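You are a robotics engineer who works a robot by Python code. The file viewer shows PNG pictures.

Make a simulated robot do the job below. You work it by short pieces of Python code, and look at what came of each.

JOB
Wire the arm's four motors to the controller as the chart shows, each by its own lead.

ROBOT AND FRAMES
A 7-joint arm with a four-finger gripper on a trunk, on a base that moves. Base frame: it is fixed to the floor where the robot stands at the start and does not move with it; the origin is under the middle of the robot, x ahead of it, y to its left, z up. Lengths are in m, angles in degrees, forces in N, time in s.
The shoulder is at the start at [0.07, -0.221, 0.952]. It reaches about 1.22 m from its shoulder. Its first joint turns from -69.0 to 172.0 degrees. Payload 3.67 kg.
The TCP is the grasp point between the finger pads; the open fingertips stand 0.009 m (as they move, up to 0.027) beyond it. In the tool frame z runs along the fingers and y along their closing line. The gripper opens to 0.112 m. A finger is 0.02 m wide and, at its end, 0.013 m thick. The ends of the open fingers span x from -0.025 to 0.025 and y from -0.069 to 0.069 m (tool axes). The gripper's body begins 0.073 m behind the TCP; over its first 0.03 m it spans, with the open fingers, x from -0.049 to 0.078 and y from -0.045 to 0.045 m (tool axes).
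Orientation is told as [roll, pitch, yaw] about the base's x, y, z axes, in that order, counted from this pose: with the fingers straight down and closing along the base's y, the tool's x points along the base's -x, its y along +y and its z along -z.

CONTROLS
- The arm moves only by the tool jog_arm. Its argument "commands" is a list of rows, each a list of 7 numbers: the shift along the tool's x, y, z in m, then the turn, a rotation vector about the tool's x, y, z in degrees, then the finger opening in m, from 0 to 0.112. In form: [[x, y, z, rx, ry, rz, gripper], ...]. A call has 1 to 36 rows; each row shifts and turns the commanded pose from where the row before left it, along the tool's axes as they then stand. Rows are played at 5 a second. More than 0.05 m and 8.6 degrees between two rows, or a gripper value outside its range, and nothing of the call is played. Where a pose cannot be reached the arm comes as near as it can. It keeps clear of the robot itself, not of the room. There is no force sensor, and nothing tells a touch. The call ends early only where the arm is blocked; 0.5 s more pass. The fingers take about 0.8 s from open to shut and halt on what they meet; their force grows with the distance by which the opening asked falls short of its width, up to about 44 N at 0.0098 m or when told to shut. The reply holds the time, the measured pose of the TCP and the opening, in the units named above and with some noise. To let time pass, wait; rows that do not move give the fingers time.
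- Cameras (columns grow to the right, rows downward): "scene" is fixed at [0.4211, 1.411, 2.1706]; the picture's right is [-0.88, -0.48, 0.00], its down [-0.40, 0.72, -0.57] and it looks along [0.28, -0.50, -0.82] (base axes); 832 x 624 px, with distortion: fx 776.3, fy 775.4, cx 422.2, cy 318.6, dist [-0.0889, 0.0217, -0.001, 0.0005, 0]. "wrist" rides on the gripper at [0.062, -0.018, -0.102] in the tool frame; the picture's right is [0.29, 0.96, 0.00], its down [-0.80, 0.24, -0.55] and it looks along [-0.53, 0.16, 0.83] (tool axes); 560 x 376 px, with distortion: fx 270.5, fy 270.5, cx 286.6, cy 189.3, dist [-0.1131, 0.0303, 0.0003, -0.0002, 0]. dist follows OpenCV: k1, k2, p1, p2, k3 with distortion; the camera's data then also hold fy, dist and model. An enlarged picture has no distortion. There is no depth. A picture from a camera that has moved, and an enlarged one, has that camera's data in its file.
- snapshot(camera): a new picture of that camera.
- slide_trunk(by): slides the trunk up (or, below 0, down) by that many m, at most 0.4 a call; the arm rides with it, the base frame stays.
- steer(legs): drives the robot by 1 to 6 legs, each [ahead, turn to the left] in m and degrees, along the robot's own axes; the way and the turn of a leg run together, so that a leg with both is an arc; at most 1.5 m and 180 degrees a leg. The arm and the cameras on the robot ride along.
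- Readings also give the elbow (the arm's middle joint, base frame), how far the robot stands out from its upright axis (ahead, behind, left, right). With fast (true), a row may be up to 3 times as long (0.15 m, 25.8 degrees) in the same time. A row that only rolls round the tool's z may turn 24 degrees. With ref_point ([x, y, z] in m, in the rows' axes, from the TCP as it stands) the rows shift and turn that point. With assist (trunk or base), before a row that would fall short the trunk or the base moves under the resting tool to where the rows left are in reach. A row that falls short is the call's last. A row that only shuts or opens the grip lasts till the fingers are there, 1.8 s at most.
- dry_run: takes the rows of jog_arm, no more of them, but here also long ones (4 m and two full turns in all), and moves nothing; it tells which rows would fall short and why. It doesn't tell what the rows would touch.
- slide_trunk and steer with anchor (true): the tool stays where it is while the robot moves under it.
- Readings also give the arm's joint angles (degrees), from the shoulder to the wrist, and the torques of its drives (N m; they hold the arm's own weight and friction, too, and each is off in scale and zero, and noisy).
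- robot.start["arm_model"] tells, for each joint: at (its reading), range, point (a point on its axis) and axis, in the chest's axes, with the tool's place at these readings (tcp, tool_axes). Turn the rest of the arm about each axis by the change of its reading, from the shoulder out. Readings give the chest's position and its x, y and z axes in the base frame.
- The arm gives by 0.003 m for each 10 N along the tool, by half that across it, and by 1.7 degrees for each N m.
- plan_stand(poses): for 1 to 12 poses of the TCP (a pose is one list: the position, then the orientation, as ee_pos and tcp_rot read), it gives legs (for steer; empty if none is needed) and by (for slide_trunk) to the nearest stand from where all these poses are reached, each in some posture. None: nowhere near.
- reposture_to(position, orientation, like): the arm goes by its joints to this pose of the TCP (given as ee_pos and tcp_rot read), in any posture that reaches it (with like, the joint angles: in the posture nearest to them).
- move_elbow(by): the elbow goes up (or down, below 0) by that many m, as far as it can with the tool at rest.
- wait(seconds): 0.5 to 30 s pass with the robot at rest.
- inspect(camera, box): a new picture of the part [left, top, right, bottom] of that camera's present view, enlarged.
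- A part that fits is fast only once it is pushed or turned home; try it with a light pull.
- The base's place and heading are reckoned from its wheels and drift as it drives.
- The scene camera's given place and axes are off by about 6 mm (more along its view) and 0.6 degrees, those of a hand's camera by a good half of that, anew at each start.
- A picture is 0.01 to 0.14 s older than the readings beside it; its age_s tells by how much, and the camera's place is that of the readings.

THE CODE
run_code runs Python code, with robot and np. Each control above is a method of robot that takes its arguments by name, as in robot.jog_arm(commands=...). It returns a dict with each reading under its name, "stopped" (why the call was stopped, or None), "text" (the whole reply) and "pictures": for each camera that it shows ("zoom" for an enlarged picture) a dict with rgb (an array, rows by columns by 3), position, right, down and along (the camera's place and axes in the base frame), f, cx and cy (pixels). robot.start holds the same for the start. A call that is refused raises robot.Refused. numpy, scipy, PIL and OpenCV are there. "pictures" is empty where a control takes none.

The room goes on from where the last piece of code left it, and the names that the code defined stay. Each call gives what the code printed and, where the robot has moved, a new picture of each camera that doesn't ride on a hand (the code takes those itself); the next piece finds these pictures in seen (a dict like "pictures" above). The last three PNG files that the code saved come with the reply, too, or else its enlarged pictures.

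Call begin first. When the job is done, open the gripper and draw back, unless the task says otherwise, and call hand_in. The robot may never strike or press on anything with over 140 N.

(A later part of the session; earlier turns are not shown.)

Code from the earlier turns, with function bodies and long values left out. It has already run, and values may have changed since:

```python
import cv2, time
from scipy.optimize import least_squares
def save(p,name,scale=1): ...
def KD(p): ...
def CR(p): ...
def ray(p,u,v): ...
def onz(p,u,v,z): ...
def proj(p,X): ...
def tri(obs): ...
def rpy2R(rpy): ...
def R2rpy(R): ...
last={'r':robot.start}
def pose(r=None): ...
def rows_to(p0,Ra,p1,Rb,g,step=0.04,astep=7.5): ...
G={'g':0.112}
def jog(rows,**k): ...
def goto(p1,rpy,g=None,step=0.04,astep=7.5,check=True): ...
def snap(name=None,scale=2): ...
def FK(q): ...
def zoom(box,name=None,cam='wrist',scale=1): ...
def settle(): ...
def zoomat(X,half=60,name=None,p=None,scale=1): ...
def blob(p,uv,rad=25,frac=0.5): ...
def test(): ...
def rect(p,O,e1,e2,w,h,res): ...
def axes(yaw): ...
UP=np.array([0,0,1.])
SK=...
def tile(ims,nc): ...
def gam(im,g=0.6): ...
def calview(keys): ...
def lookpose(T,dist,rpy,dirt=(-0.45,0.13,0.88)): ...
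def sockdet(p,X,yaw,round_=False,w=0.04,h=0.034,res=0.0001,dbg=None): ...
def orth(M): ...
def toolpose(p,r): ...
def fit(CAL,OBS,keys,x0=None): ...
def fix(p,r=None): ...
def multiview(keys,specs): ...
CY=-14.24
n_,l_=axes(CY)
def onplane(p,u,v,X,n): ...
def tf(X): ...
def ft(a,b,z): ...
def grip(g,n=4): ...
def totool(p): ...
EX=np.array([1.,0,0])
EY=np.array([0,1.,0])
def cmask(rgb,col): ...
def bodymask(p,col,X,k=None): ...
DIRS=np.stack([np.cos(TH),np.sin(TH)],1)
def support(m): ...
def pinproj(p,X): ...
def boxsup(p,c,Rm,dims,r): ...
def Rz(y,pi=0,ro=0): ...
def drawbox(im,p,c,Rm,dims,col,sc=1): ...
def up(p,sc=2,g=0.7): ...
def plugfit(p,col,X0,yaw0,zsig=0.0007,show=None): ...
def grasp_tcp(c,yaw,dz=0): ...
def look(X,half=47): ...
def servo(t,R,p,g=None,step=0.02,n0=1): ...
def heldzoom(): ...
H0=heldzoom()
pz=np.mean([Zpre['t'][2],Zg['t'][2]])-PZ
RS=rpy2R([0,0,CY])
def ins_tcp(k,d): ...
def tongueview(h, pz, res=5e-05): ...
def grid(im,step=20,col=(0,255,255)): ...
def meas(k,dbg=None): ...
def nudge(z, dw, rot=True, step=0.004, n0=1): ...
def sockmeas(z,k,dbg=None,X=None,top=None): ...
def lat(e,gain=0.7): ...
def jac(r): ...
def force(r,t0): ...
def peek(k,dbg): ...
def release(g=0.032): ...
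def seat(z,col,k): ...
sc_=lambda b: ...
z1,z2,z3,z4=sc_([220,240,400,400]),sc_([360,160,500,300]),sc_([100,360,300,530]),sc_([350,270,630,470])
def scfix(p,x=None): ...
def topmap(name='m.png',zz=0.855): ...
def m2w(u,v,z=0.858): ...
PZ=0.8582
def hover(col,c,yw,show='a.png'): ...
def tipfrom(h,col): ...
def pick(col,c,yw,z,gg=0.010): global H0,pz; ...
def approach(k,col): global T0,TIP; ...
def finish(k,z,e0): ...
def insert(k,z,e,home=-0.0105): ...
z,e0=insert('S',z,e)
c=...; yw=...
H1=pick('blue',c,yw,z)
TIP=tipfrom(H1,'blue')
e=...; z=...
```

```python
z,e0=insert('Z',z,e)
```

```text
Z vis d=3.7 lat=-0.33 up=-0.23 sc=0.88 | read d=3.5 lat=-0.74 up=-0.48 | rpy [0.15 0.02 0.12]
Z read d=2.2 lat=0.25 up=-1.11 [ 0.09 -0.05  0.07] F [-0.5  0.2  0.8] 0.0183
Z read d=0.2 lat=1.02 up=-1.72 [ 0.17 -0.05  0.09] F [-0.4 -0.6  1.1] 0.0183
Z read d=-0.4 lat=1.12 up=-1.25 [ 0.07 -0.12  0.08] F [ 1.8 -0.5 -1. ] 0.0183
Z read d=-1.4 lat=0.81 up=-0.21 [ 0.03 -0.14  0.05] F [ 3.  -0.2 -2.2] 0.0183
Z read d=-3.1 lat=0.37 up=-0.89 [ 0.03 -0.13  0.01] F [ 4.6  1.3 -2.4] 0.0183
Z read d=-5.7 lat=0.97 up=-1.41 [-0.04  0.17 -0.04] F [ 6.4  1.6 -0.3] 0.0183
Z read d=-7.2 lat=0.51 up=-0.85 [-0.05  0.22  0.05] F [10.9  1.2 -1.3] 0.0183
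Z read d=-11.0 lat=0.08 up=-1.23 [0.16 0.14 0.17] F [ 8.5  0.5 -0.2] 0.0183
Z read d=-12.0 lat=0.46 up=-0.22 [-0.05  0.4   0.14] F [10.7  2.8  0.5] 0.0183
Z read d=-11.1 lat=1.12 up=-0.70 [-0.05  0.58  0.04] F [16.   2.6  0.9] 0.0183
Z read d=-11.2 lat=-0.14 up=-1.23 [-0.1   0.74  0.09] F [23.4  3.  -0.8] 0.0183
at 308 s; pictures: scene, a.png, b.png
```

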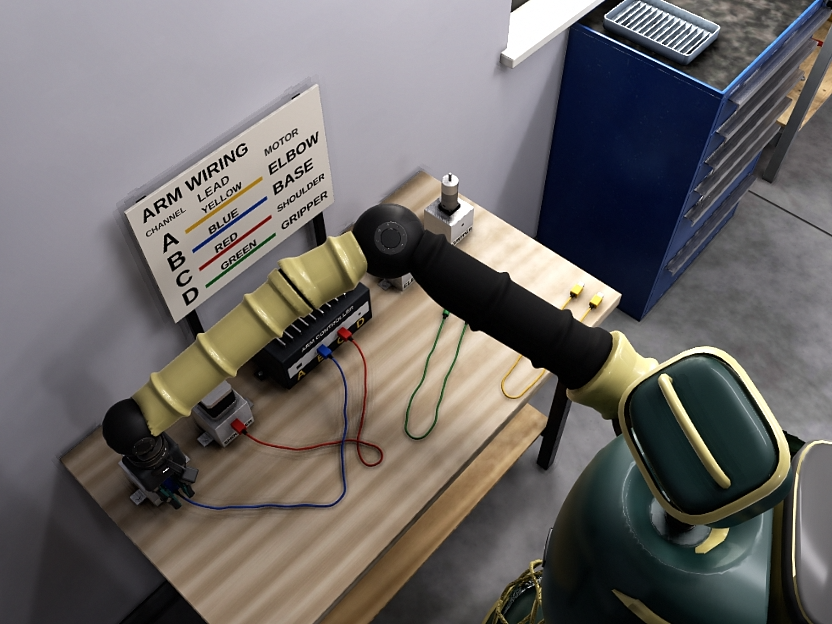

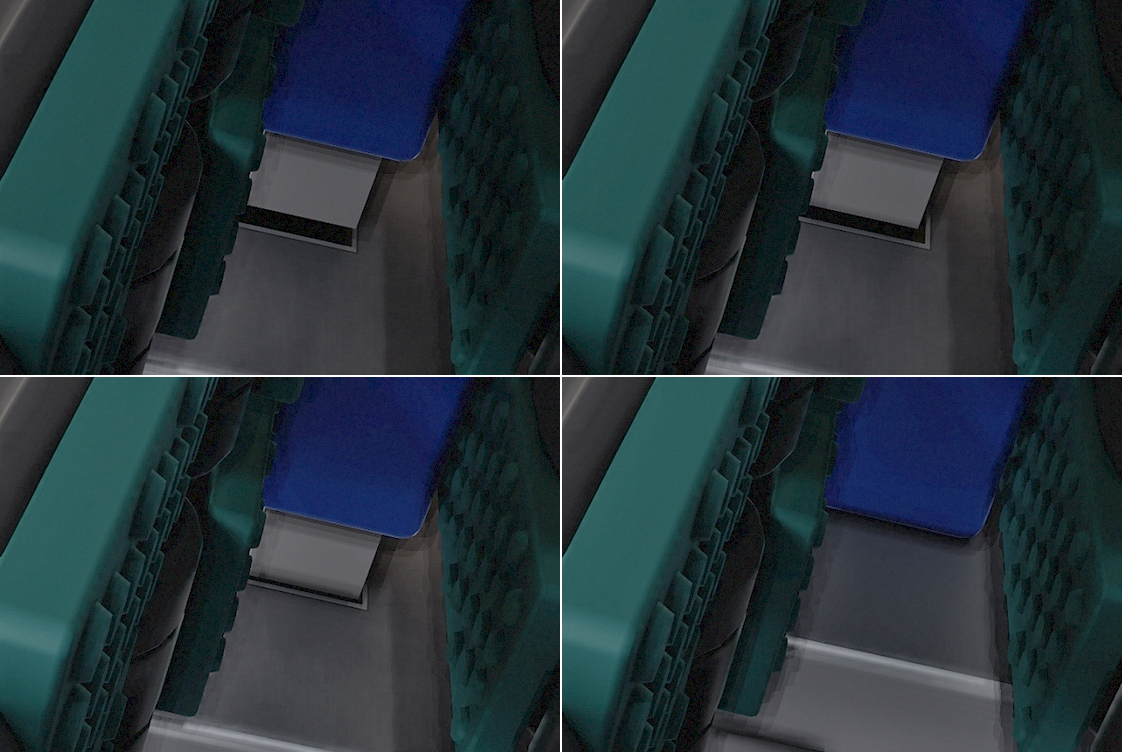

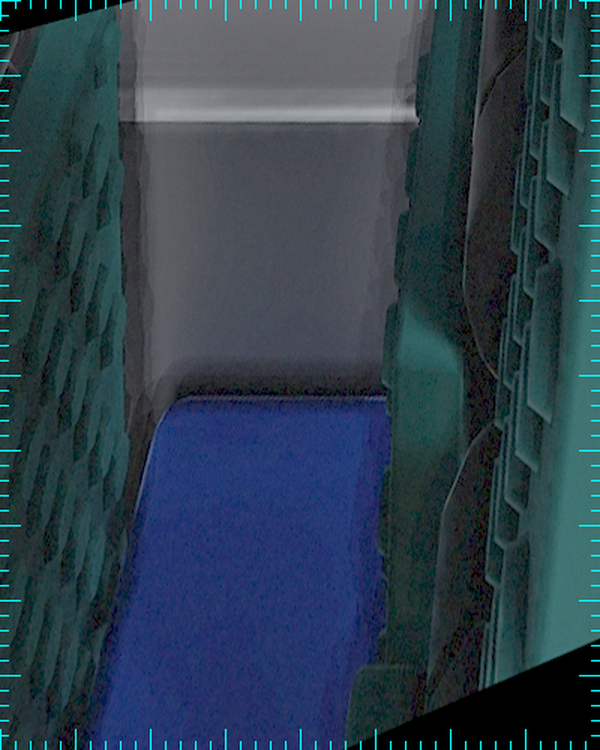

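```python
if finish('Z',z,e0):
    release();settle()
    p,z=look(SK['Z']-0.015*n_,70);save(up(z),'c.png')
    goto(ft(-0.12,0.3,1.05),RS)
    GP=[np.array([0.7954,0.5179,0.858]),np.array([0.8418,0.5257,0.858])]
    goto(ft(-0.15,-0.25,1.06),[0,0,-60],g=0.112)
    GV=[]
    for dist,rpy,dirt in [(0.29,[0,0,-81],(-0.1,0.1,1)),(0.25,[0,0,-81],(-0.55,0.15,0.83)),(0.24,[0,-15,-15],(-0.45,0.13,0.88))]:
        t=lookpose((GP[0]+GP[1])/2,dist,rpy,dirt);t[2]=max(t[2],0.99);print(t)
        goto(t,rpy);settle();p=fix(snap())
        GV.append([p]+[fix(zoomat(X,47,p=p)) for X in GP])
    save(tile([gam(v[j]['rgb'],0.8) for v in GV for j in (1,2)],2),'a.png')
    print(last['r']['text'])
```

```text
Z read d=-12.0 lat=-0.21 up=-1.47 [0.09 0.49 0.1 ] F [16.7  1.8 -0.2] 0.0183
Z read d=-11.9 lat=0.09 up=-1.14 [0.01 0.39 0.2 ] F [9.7 1.  0.9] 0.0183
Z read d=-11.4 lat=-0.16 up=-1.10 [-0.08  0.02 -0.03] F [-0.8  1.8  0.4] 0.0183
Z read d=-11.7 lat=-0.13 up=-0.73 [ 0.13 -0.14  0.11] F [-3.   0.6 -0.3] 0.0183
held under pull: True
Z read d=-11.3 lat=-0.57 up=-1.19 [0.02 0.35 0.23] F [ 8.5 -0.2  0. ] 0.0183
Z read d=-11.2 lat=0.01 up=-0.69 [-0.01  0.43  0.04] F [13.7  3.1 -0.3] 0.0183
Z read d=-12.1 lat=0.31 up=-0.50 [-0.05  0.17  0.01] F [ 6.5  2.7 -1.2] 0.0183
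[0.812  0.4889 1.0426]
[0.7867 0.594  0.99  ]
[0.7426 0.5273 0.99  ]
DRY would fall short: row 9, 10 (row 9: joint 4 at its end (1 is at the shoulder); short by 0.004 m and 3.0 degrees; the last pose is in reach with the trunk moved by -0.05 m; with assist the robot looks for a place from which the rows are in reach)
time_s: 327.9
ee_pos: [0.7884, 0.5976, 0.9939]
tcp_rot: [0.1, 0.0, -81.1]
finger_gap: 0.1118
joint angles: [150.1, 85.4, 47.9, 135.5, -74.3, -99.6, 141.8]
joint torques: [16.83, -28.71, 15.95, -4.7, 0.07, 0.07, -0.03]
elbow: [0.528, 0.2053, 1.1235]
trunk travel left (down, up): [-0.528, 0.312]
robot x, y, heading: [0.2629, 0.9041, 11.1]
stands out: [0.536, 0.28, 0.3, 0.824]
chest position: [0.2619, 0.9033, 1.0774]
chest axes: [[0.9814, 0.1921, -0.0001], [-0.1921, 0.9814, 0.0006], [0.0002, -0.0006, 1.0]]
at 328 s; pictures: scene, c.png, a.png
```

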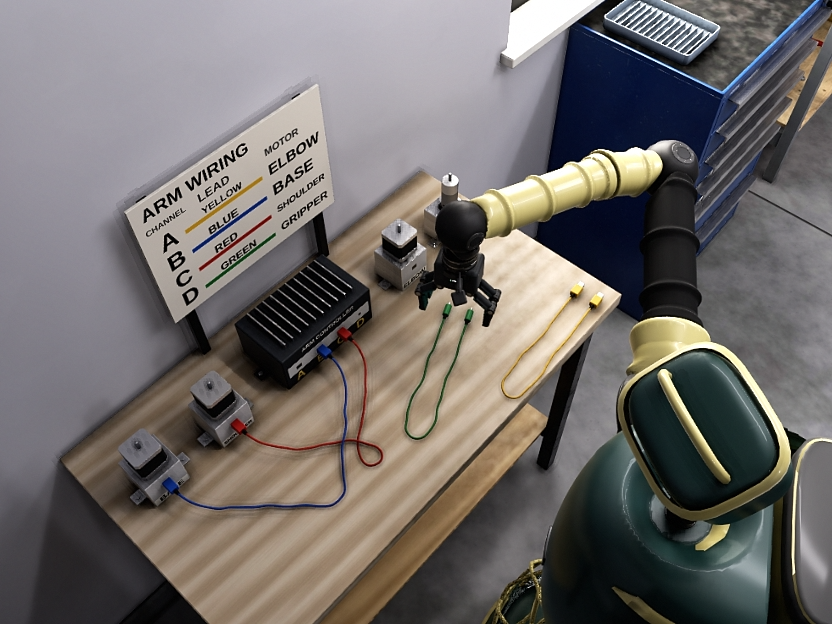

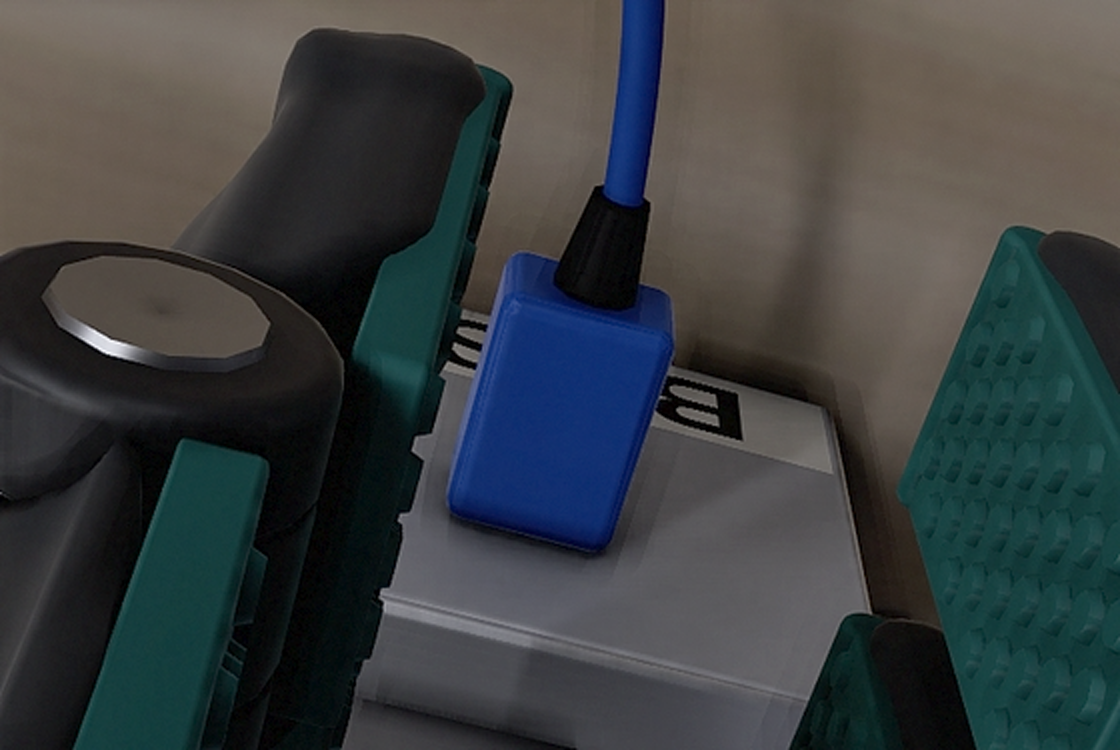

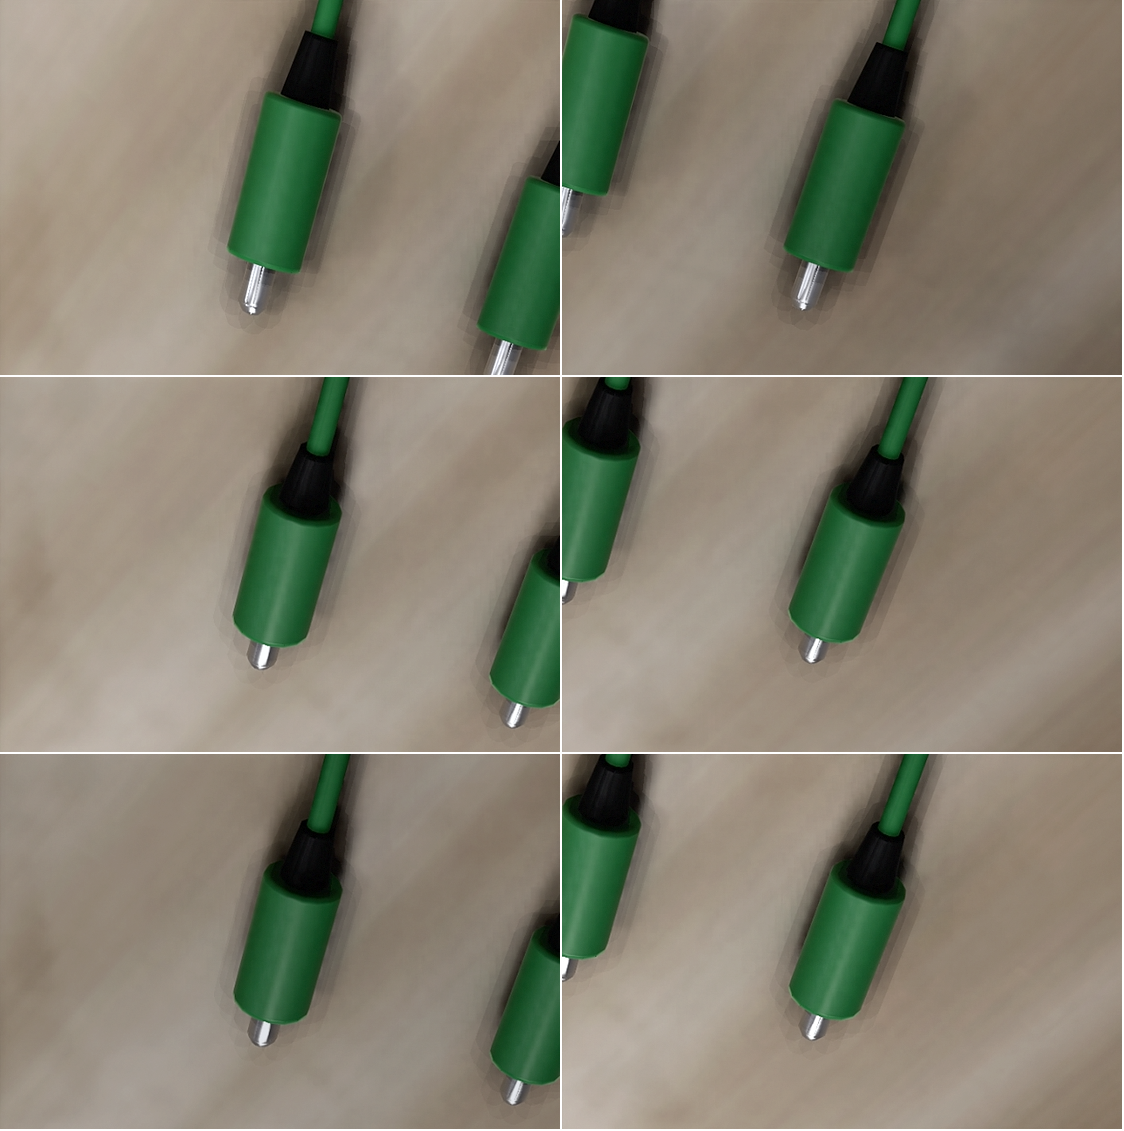

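```python
GV=GV[:2]
r=robot.move_elbow(by=0.12);last['r']=r;print(r['elbow'],r['joint angles'])
rpy=[0,0,-15];t=lookpose((GP[0]+GP[1])/2,0.28,rpy,(-0.55,0.15,0.83));t[2]=max(t[2],0.99);print(t)
if goto(t,rpy):
    settle();p=fix(snap());GV.append([p]+[fix(zoomat(X,47,p=p)) for X in GP])
PH=np.radians(np.arange(0,360,7.5))
def cylsup(p,c,Rm,L,D,r):
    ring=np.stack([0*PH,np.cos(PH),np.sin(PH)],1)*(D/2-r)
    X=c+np.vstack([ring+[L/2-r,0,0],ring-[L/2-r,0,0]])@Rm.T;uv,zz=pinproj(p,X)
    return (uv@DIRS.T+(r*p['f']/zz)[:,None]).max(0)
GO=[]
for j in (0,1):
    sup=[support(bodymask(v[j+1],'green',GP[j])) for v in GV]
    def res(x):
        out=[cylsup(v[j+1],x[:3]/1000+x[8+3*i:11+3*i]/1000,Rz(*x[3:5]),x[5]/1000,x[6]/1000,x[7]/1000)-h for i,(v,h) in enumerate(zip(GV,sup))]
        return np.concatenate(out+[x[8:]/0.4*3])
    o=least_squares(res,np.r_[GP[j]*1000,-81,0,28,14,1,np.zeros(3*len(GV))],loss='soft_l1')
    print(o.x.round(2),o.fun.std());GO.append(o.x)
ims=[]
for j in (0,1):
  for i in (0,len(GV)-1):
    v=GV[i];x=GO[j];c=x[:3]/1000+x[8+3*i:11+3*i]/1000;Rm=Rz(x[3]);im=up(v[j+1])
    drawbox(im,v[j+1],c,Rm,[x[5]/1000,x[6]/1000,0],(255,0,0),2);drawbox(im,v[j+1],c+Rm[:,0]*(x[5]/2000+0.005),Rm,[0.010,0.0055,0],(0,255,255),2)
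    ims.append(im[100:700,200:850])
save(tile(ims,2),'a.png')
```

```text
[0.5214, 0.2048, 1.148] [165.6, 83.8, 30.8, 135.7, -74.0, -97.0, 141.1]
[0.7226 0.5219 0.99  ]
[795.62 518.82 859.07 -80.19   0.32  25.63  13.35   0.68  -0.2    0.37  -0.01   0.21  -0.     0.02  -0.    -0.31  -0.  ] 1.0125120484056416
[842.36 526.95 859.26 -80.33  -0.1   25.73  13.37   0.7   -0.12   0.27  -0.07   0.14   0.01   0.1   -0.01  -0.44  -0.02] 0.7029227120800757
at 333 s; pictures: scene, a.png
```

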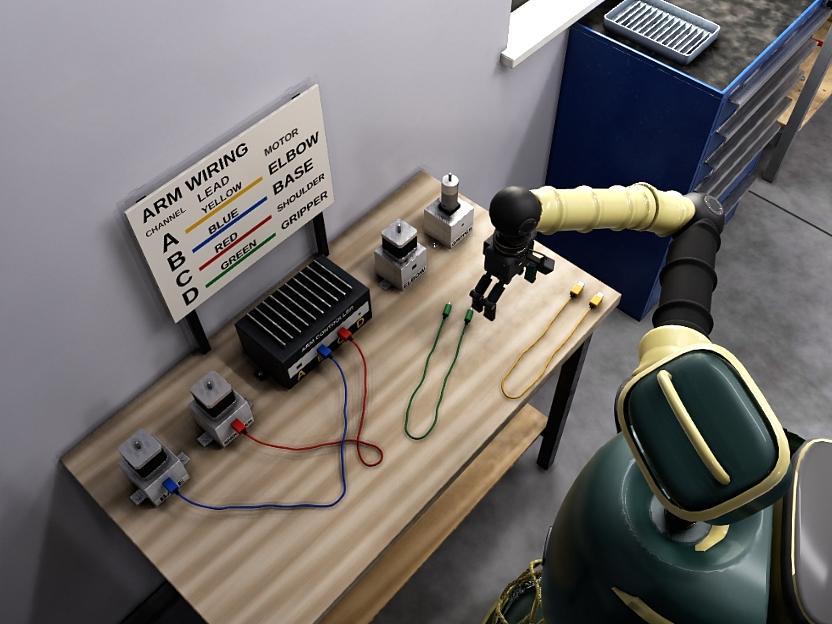

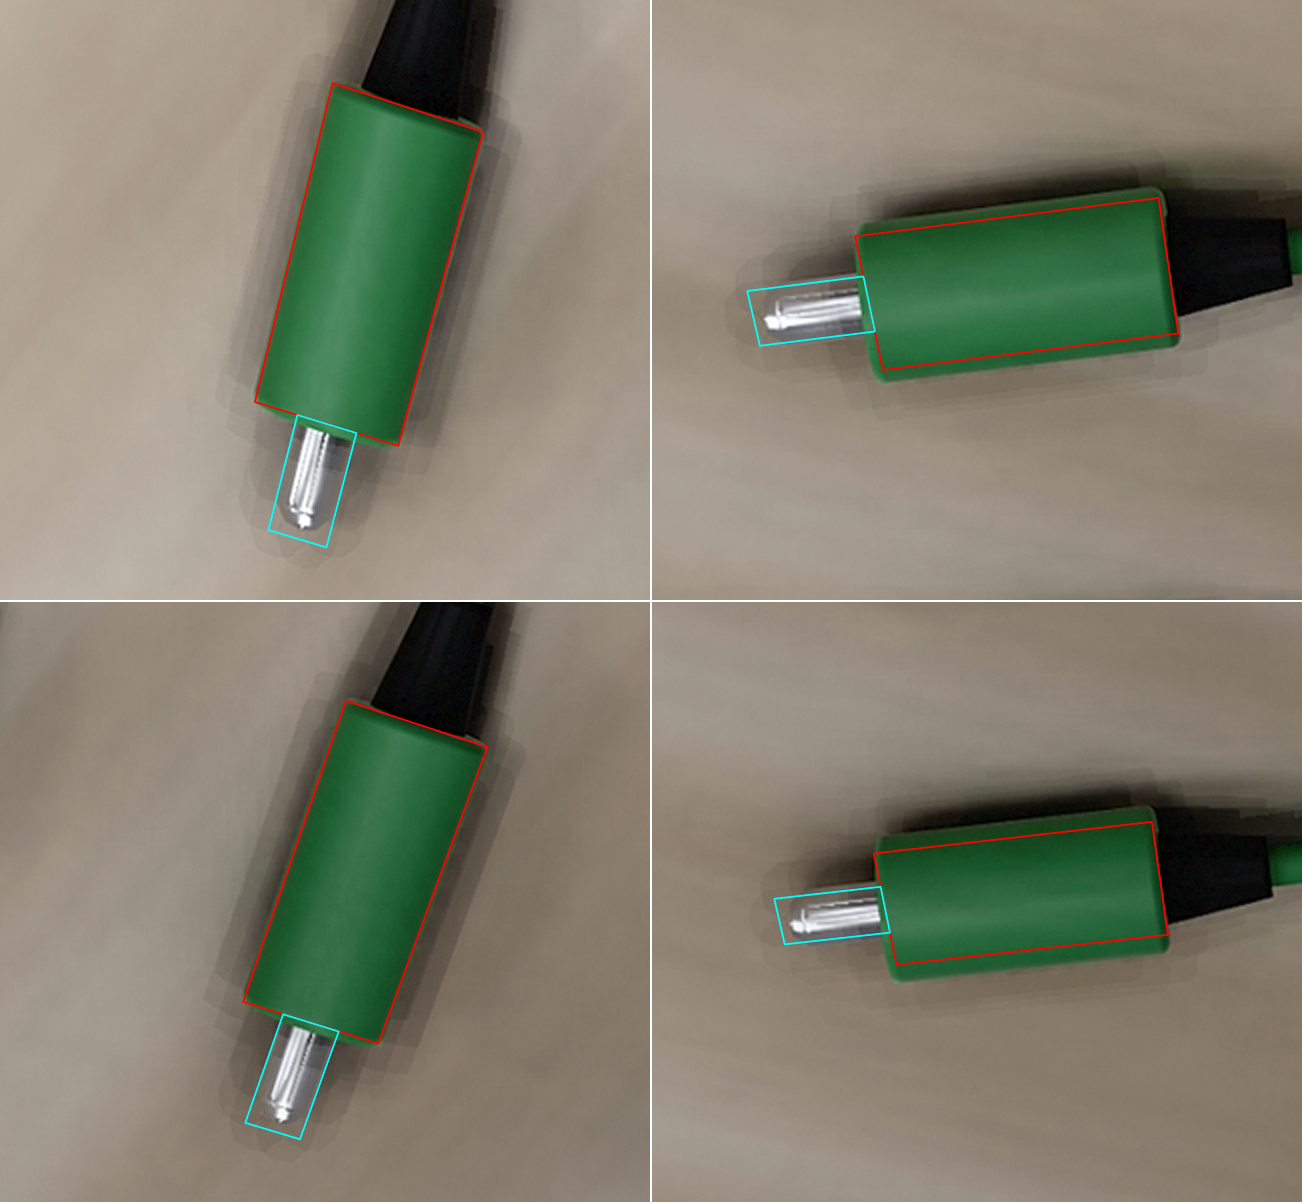

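```python
q=scfix(z2)
for nm,uv in [('topc',(505,95)),('shaft',(505,62)),('basec',(502,208))]:
    print(nm,tf(onplane(q,*uv,SK['G'],l_)),tf(onplane(q,*uv,SK['G']+0.04*n_,n_)))
X=onplane(q,505,95,SK['G']+0.04*n_,n_)
print(np.linalg.norm(onz(q,467,95,X[2])-onz(q,543,95,X[2])))
print('housing top corners',[tf(onz(q,*uv,0.926)) for uv in [(510,300),(611,213),(389,224)]])
print('stepper top',[tf(onz(q,*uv,0.98)) for uv in [(284,383),(358,318),(200,322),(276,265)]])
print(last['r']['text'])
r=robot.slide_trunk(by=0.2,anchor=True);last['r']=r;print(r['text'])
```

```text
topc [ 0.0397 -0.4935  1.008 ] [ 0.0398 -0.4936  1.0079]
shaft [ 0.0404 -0.4935  1.0288] [ 0.0398 -0.4927  1.0297]
basec [ 0.0391 -0.4935  0.9323] [ 0.0398 -0.4943  0.9311]
0.03614344531656941
housing top corners [array([ 0.0001, -0.4538,  0.926 ]), array([ 0.0003, -0.5313,  0.926 ]), array([ 0.0778, -0.453 ,  0.926 ])]
stepper top [array([ 0.013 , -0.3076,  0.98  ]), array([ 0.0143, -0.3597,  0.98  ]), array([ 0.0674, -0.3095,  0.98  ]), array([ 0.0653, -0.3592,  0.98  ])]
time_s: 332.8
ee_pos: [0.724, 0.5228, 0.9896]
tcp_rot: [0.1, -0.1, -15.0]
finger_gap: 0.1118
joint angles: [143.8, 101.6, 63.0, 139.7, -75.7, -113.8, 69.7]
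joint torques: [10.46, -27.38, 13.43, -2.85, 0.02, 0.01, 0.01]
elbow: [0.4435, 0.1891, 1.0085]
trunk travel left (down, up): [-0.522, 0.318]
robot x, y, heading: [0.2629, 0.9041, 11.1]
stands out: [0.445, 0.28, 0.3, 0.825]
chest position: [0.262, 0.9027, 1.0771]
chest axes: [[0.9814, 0.192, -0.0001], [-0.192, 0.9814, 0.0006], [0.0002, -0.0006, 1.0]]
time_s: 336.3
ee_pos: [0.7237, 0.5223, 0.9885]
tcp_rot: [0.1, -0.1, -15.0]
finger_gap: 0.1118
joint angles: [130.9, 109.1, 46.4, 142.0, -101.1, -97.0, 63.2]
joint torques: [7.17, -21.73, 14.53, 3.33, 0.06, 0.01, -0.01]
elbow: [0.3785, 0.1926, 1.1591]
trunk travel left (down, up): [-0.722, 0.118]
robot x, y, heading: [0.2629, 0.9041, 11.1]
stands out: [0.437, 0.28, 0.3, 0.815]
chest position: [0.2629, 0.9029, 1.2713]
chest axes: [[0.9814, 0.192, -0.0001], [-0.192, 0.9814, 0.0005], [0.0002, -0.0005, 1.0]]
at 336 s; pictures: scene
```

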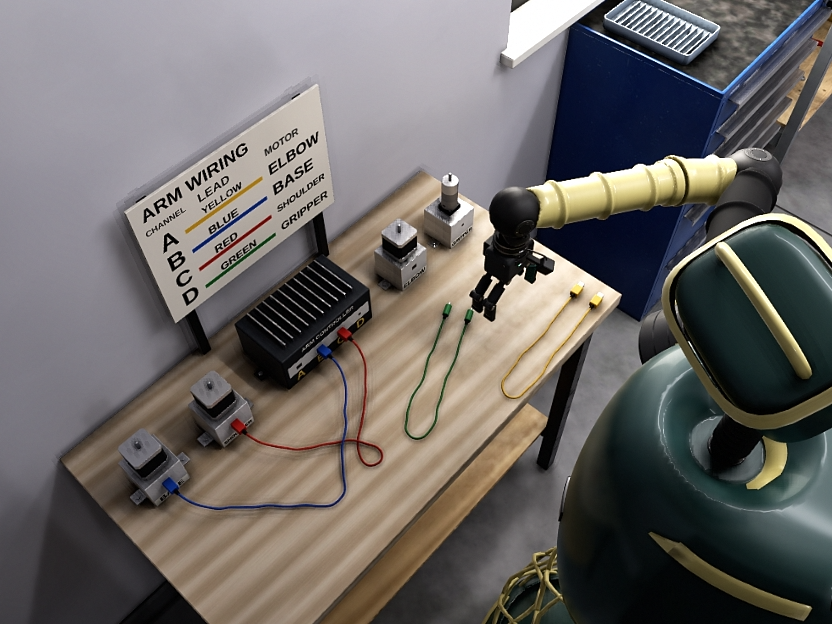

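```python
boxfit=plugfit
def plugfit(p,col,X0,yaw0,zsig=0.0007,show=None):
    if col!='green': return boxfit(p,col,X0,yaw0,zsig,show)
    h=support(bodymask(p,col,X0))
    def res(x): return np.r_[cylsup(p,x[:3]/1000,Rz(x[3]),0.0257,0.0134,0.0007)-h,(x[2]/1000-PZ)/zsig*3]
    o=least_squares(res,np.r_[X0*1000,yaw0],loss='soft_l1');c=o.x[:3]/1000
    if show:
        im=up(p);Rm=Rz(o.x[3]);drawbox(im,p,c,Rm,[0.0257,0.0134,0],(255,0,0),2);drawbox(im,p,c+Rm[:,0]*(0.013+0.0046),Rm,[0.0093,0.0055,0],(0,255,255),2);save(im,show)
    return c,o.x[3],o.fun[:-1].std()
boxtip=tipfrom
def tipfrom(h,col):
    if col!='green': return boxtip(h,col)
    im=rect(totool(h),np.array([-0.037,0,pz-0.0064]),EY,-EX,0.024,0.024,0.00005)
    m=cmask(im,col)[:,215:260];m=cv2.morphologyEx(m,cv2.MORPH_OPEN,np.ones((5,5),np.uint8))
    rows=np.array([np.nonzero(m[:,j])[0].max() for j in range(m.shape[1]) if m[:,j].any()])
    x=-0.037+0.012-(np.median(rows)+1)*0.00005
    return np.array([x-0.0095,-0.0004,pz])
GX,GZ=-0.0195,0.0203
goto([0.80,0.55,1.0],[0,0,-50],g=0.034)
c,yw,z=hover('green',np.r_[GO[1][:2]/1000,PZ],-80.3)
```

```text
[0.8434 0.5256 0.8582] -80.3 0.53
[127.0, 86.4, 33.1, 127.3, -100.4, -72.8, 132.4] [0.5306, 0.2027, 1.2806]
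[0.8429 0.526  0.8583] -80.26 0.83 [-0.0186  0.0001  0.0545]
at 342 s; pictures: scene, a.png, b.png
```

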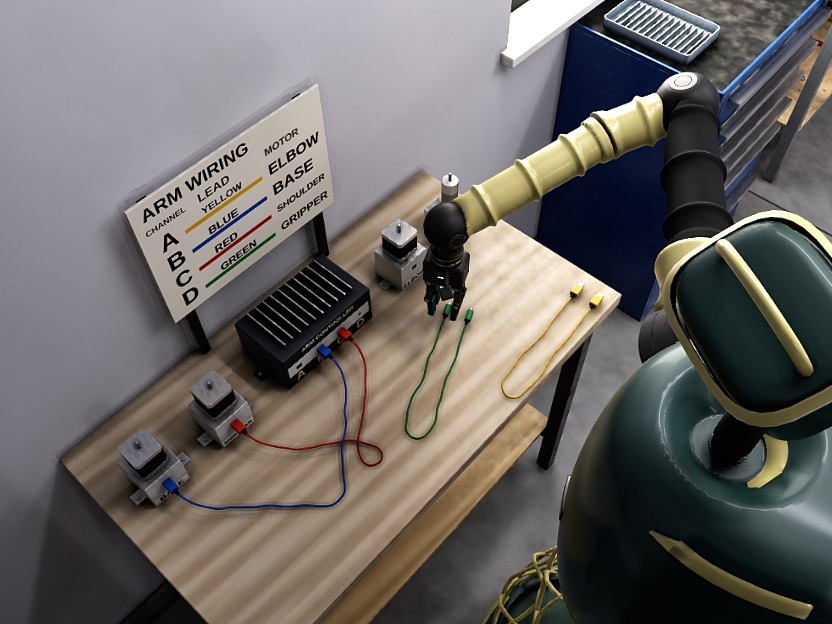

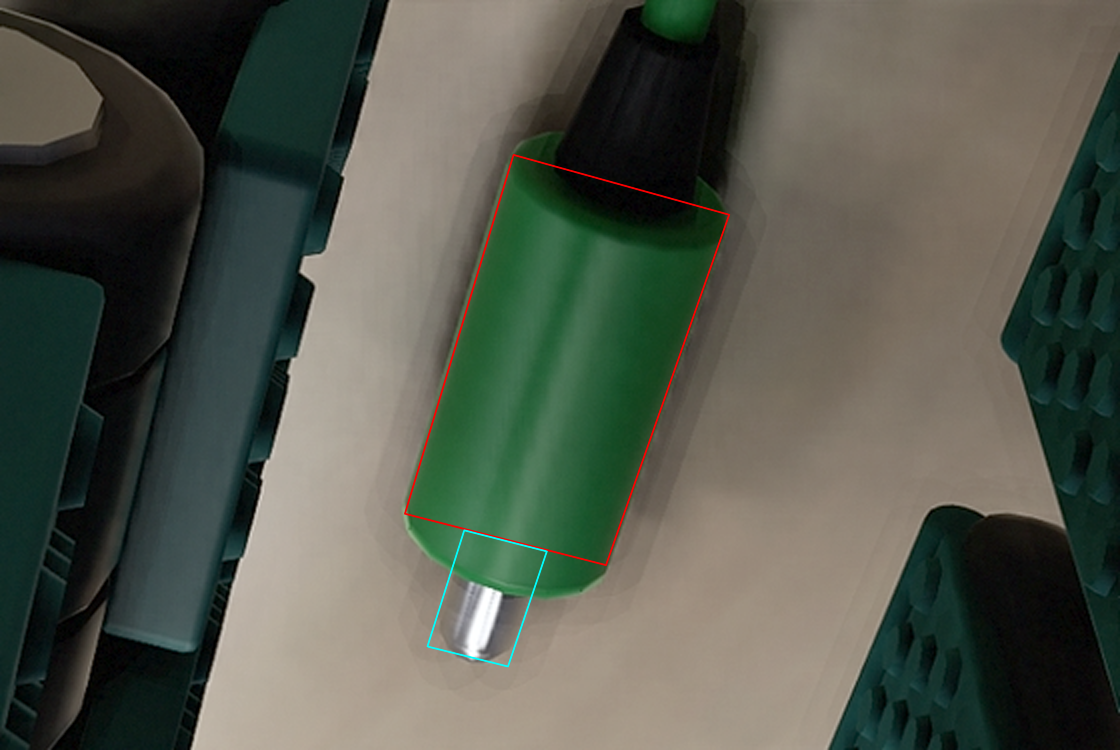

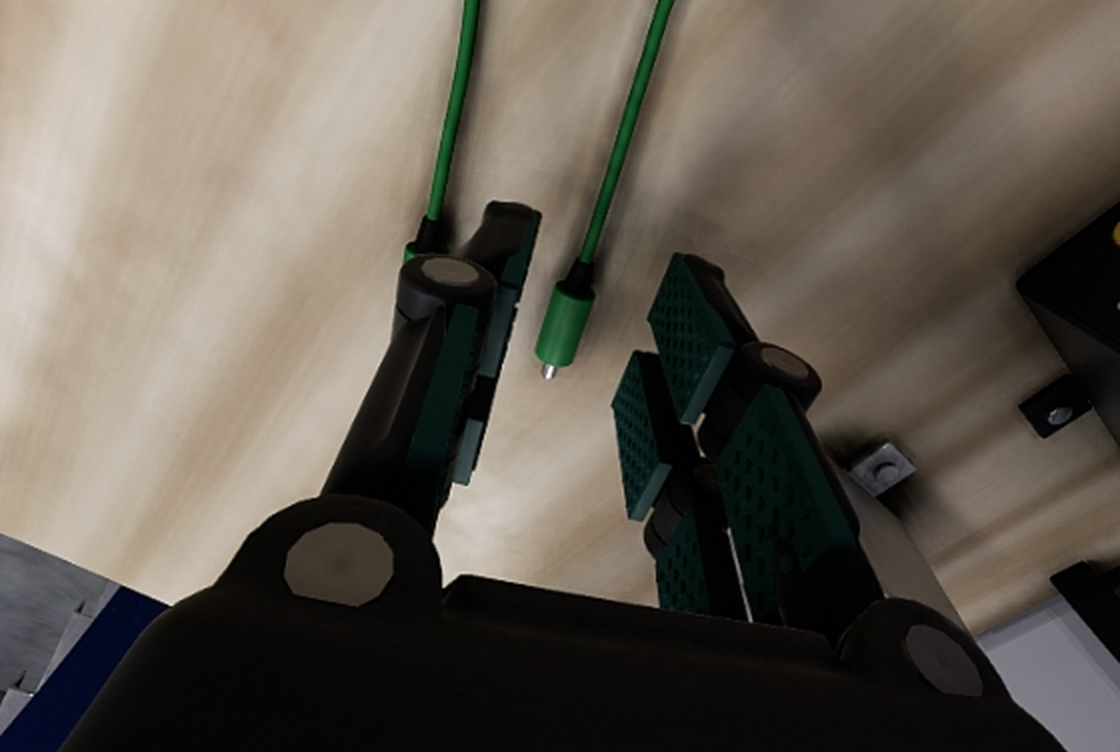

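```python
def pick(col,c,yw,z,gg=0.010):
    global pz,H0
    c=c.copy();o,d=z['position'],c-z['position'];c=o+d*(PZ-o[2])/d[2]
    Rg=rpy2R([0,0,yw])
    servo(grasp_tcp(c,yw,0.007),Rg,z,step=0.015);settle();z=fix(snap())
    servo(grasp_tcp(c,yw,0.0),Rg,z,step=0.01);r=settle();z=fix(snap());print('plug in tool',z['R'].T@(c-z['t']),R2rpy(z['R']),r['joint torques']);za=z['t'][2]
    seq=(0.028,0.023,0.019,0.015,gg,gg,gg) if gg>0.008 else (0.028,0.022,0.018,0.014,0.010,gg,gg,gg)
    jog([[0,0,0,0,0,0,float(g)] for g in seq]);G['g']=gg;r=settle()
    H0=heldzoom();pz=0.5*(za+H0['t'][2])-PZ;print('gap',r['finger_gap'],'pz',pz,r['joint torques'])
    Hs=[H0]
    for dx,dz,n in ((0.0005,0.002,2),(0.001,0.005,2),(0.003,0.008,3)):
        jog([[dx,0,-dz,0,0,0,gg]]*n);r=settle();Hs.append(heldzoom());print(r['finger_gap'],r['joint torques'])
    save(tile([grid(gam(tongueview(h,pz+(0.004 if col=='green' else 0)))) for h in Hs],2),'a.png')
    return Hs[-1]
H1=pick('green',c,yw,z,gg=0.0055);TIP=tipfrom(H1,'green');print(TIP,tipfrom(H0,'green'));p=snap('b.png')
```

```text
plug in tool [-0.0187  0.      0.0202] [  0.1679  -0.0356 -80.5126] [19.88, -19.06, 15.12, 2.42, 0.16, 0.15, -0.09]
gap 0.0142 pz 0.01916215097623375 [21.03, -19.51, 15.9, 3.51, 0.03, 0.13, -0.05]
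0.0142 [19.81, -19.58, 15.96, 2.7, 0.02, 0.15, -0.01]
0.0142 [20.45, -19.4, 16.27, 2.46, 0.0, 0.17, -0.04]
0.0142 [20.04, -20.98, 16.44, 1.62, 0.02, 0.13, 0.02]
[-0.0404 -0.0004  0.0192] [-0.0404 -0.0004  0.0192]
at 351 s; pictures: scene, a.png, b.png
```

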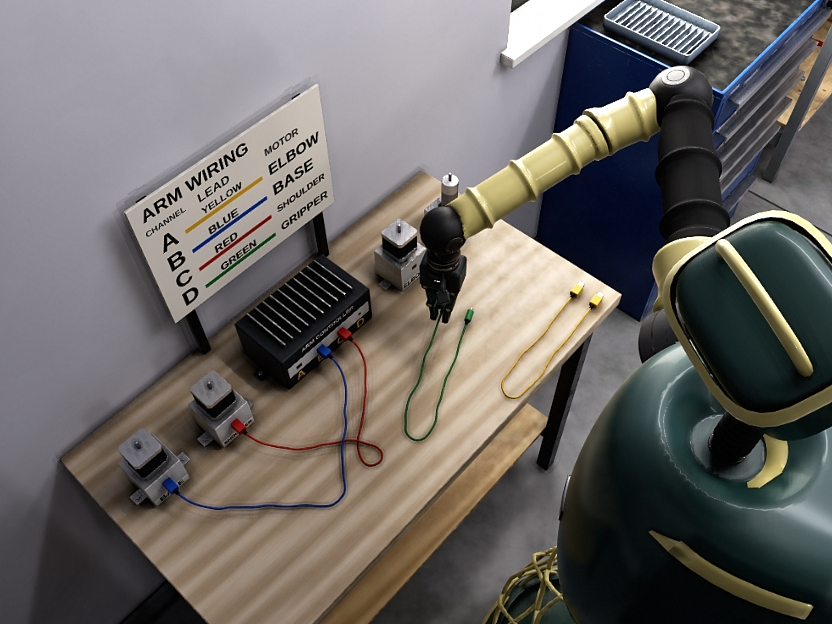

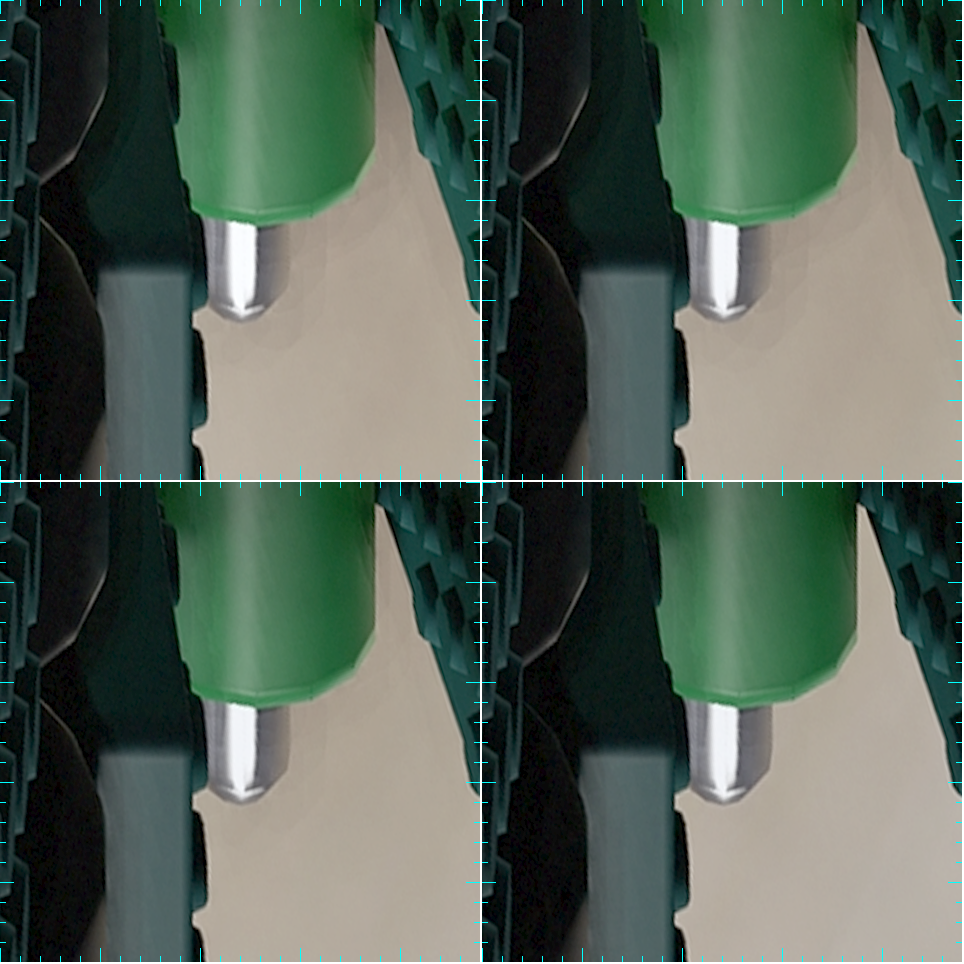

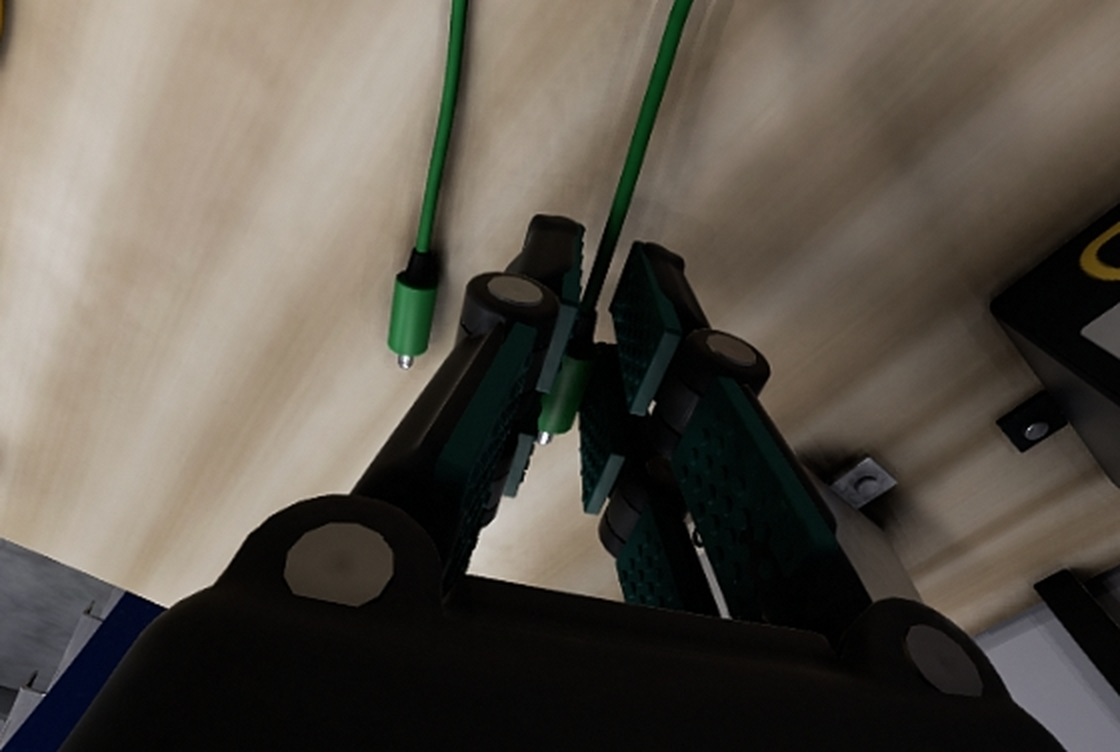

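```python
goto(ins_tcp('D',0.055)+0.005*UP,RS,step=0.008,astep=3);print(settle()['text'])
z,e=approach('D','green');p=snap('b.png')
```

```text
time_s: 356.4
ee_pos: [0.8926, 0.6667, 0.9248]
tcp_rot: [0.0, 0.2, -14.2]
finger_gap: 0.0142
joint angles: [121.2, 63.1, 35.9, 123.9, -92.6, -61.3, 80.1]
joint torques: [30.56, -13.38, 15.82, -0.04, -0.04, 0.1, -0.05]
elbow: [0.6888, 0.298, 1.3822]
trunk travel left (down, up): [-0.722, 0.118]
robot x, y, heading: [0.2629, 0.9041, 11.1]
stands out: [0.639, 0.28, 0.3, 0.773]
chest position: [0.2626, 0.9034, 1.2733]
chest axes: [[0.9814, 0.1921, -0.0002], [-0.1921, 0.9814, 0.0007], [0.0004, -0.0007, 1.0]]
tip [-0.0404 -0.0004  0.0192] [-0.0404 -0.0004  0.0192]
D vis d=24.9 lat=1.88 up=-0.19 sc=0.98 | read d=24.4 lat=1.60 up=-0.78 | rpy [ 0.02 -0.51  0.18]
D vis d=16.8 lat=-0.40 up=-0.60 sc=0.96 | read d=16.8 lat=-0.76 up=-0.68 | rpy [-0.23 -0.01  0.24]
D vis d=12.7 lat=0.10 up=0.66 sc=0.97 | read d=12.5 lat=-0.19 up=0.40 | rpy [-0.22 -0.11  0.21]
D vis d=9.0 lat=-0.82 up=0.64 sc=0.94 | read d=8.9 lat=-1.44 up=0.50 | rpy [-0.33 -0.04  0.25]
D vis d=6.4 lat=0.48 up=0.16 sc=0.96 | read d=6.3 lat=-0.05 up=-0.00 | rpy [-0.24 -0.11  0.11]
at 363 s; pictures: scene, a.png, b.png
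```

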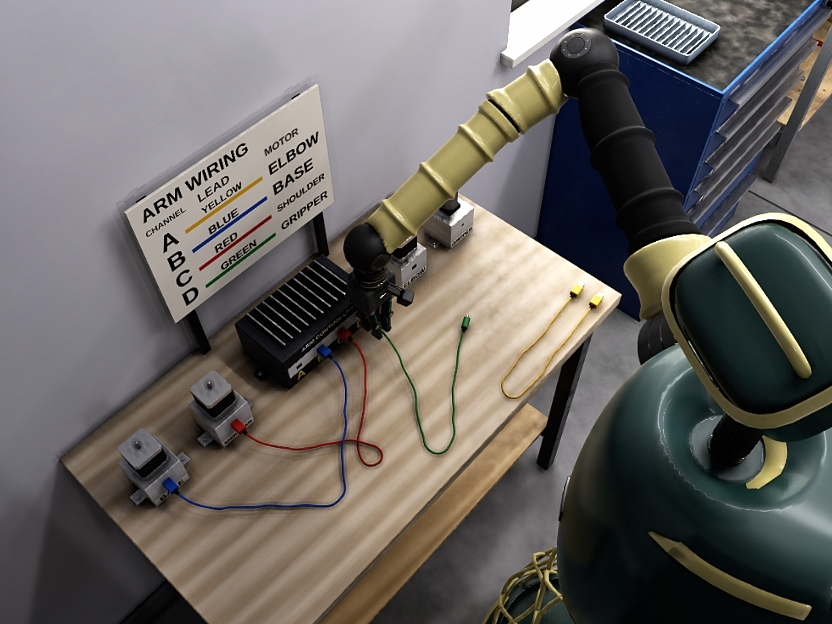

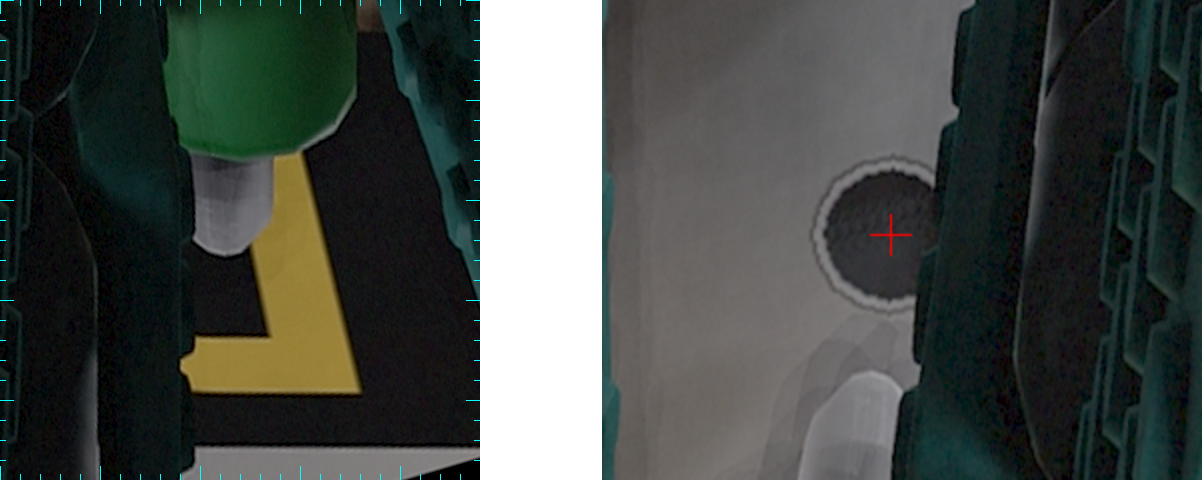

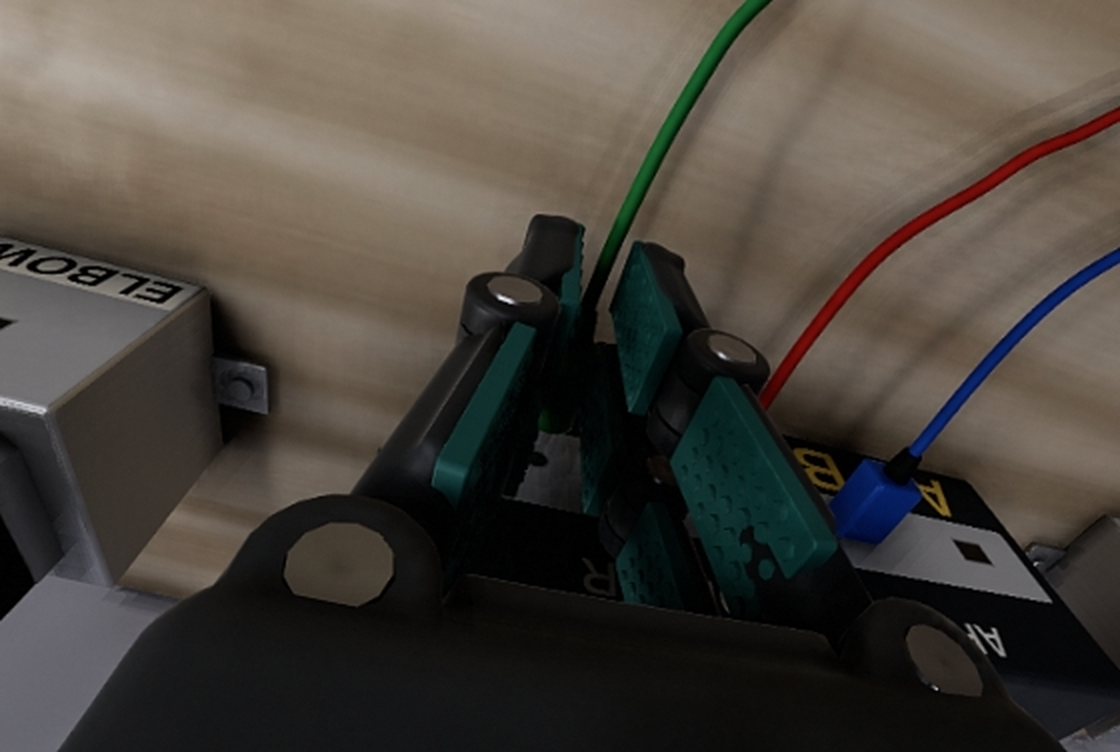

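```python
z,e0=insert('D',z,e)
```

```text
D vis d=3.3 lat=0.12 up=-1.28 sc=0.88 | read d=3.7 lat=0.22 up=-0.94 | rpy [-0.25 -0.1   0.11]
D read d=0.8 lat=0.98 up=-0.36 [-0.31 -0.04  0.19] F [ 0.2 -0.1 -0.1] 0.0142
D read d=-0.9 lat=0.43 up=0.77 [0.15 0.07 0.3 ] F [ 2.5 -1.4 -2.5] 0.0142
D read d=-1.9 lat=-0.15 up=0.00 [0.32 0.24 0.45] F [ 2.9 -2.1 -0.5] 0.0142
D read d=-2.7 lat=0.03 up=0.65 [0.08 0.41 0.21] F [ 5.9 -0.7 -0.2] 0.0142
D read d=-4.5 lat=0.50 up=0.61 [0.03 0.54 0.15] F [ 9.9 -0.5 -1.2] 0.0142
D read d=-7.6 lat=0.21 up=0.46 [0.07 0.42 0.15] F [ 8.7  0.3 -1.8] 0.0142
D read d=-9.8 lat=1.13 up=-0.10 [0.03 0.61 0.07] F [11.7  0.8 -1.6] 0.0142
D read d=-10.0 lat=1.54 up=0.31 [-0.2   0.8  -0.15] F [16.9  2.8 -2.1] 0.0142
D read d=-10.1 lat=0.84 up=0.52 [-0.12  0.98 -0.07] F [21.5  2.7 -2.4] 0.0142
at 374 s; pictures: scene, a.png, b.png
```

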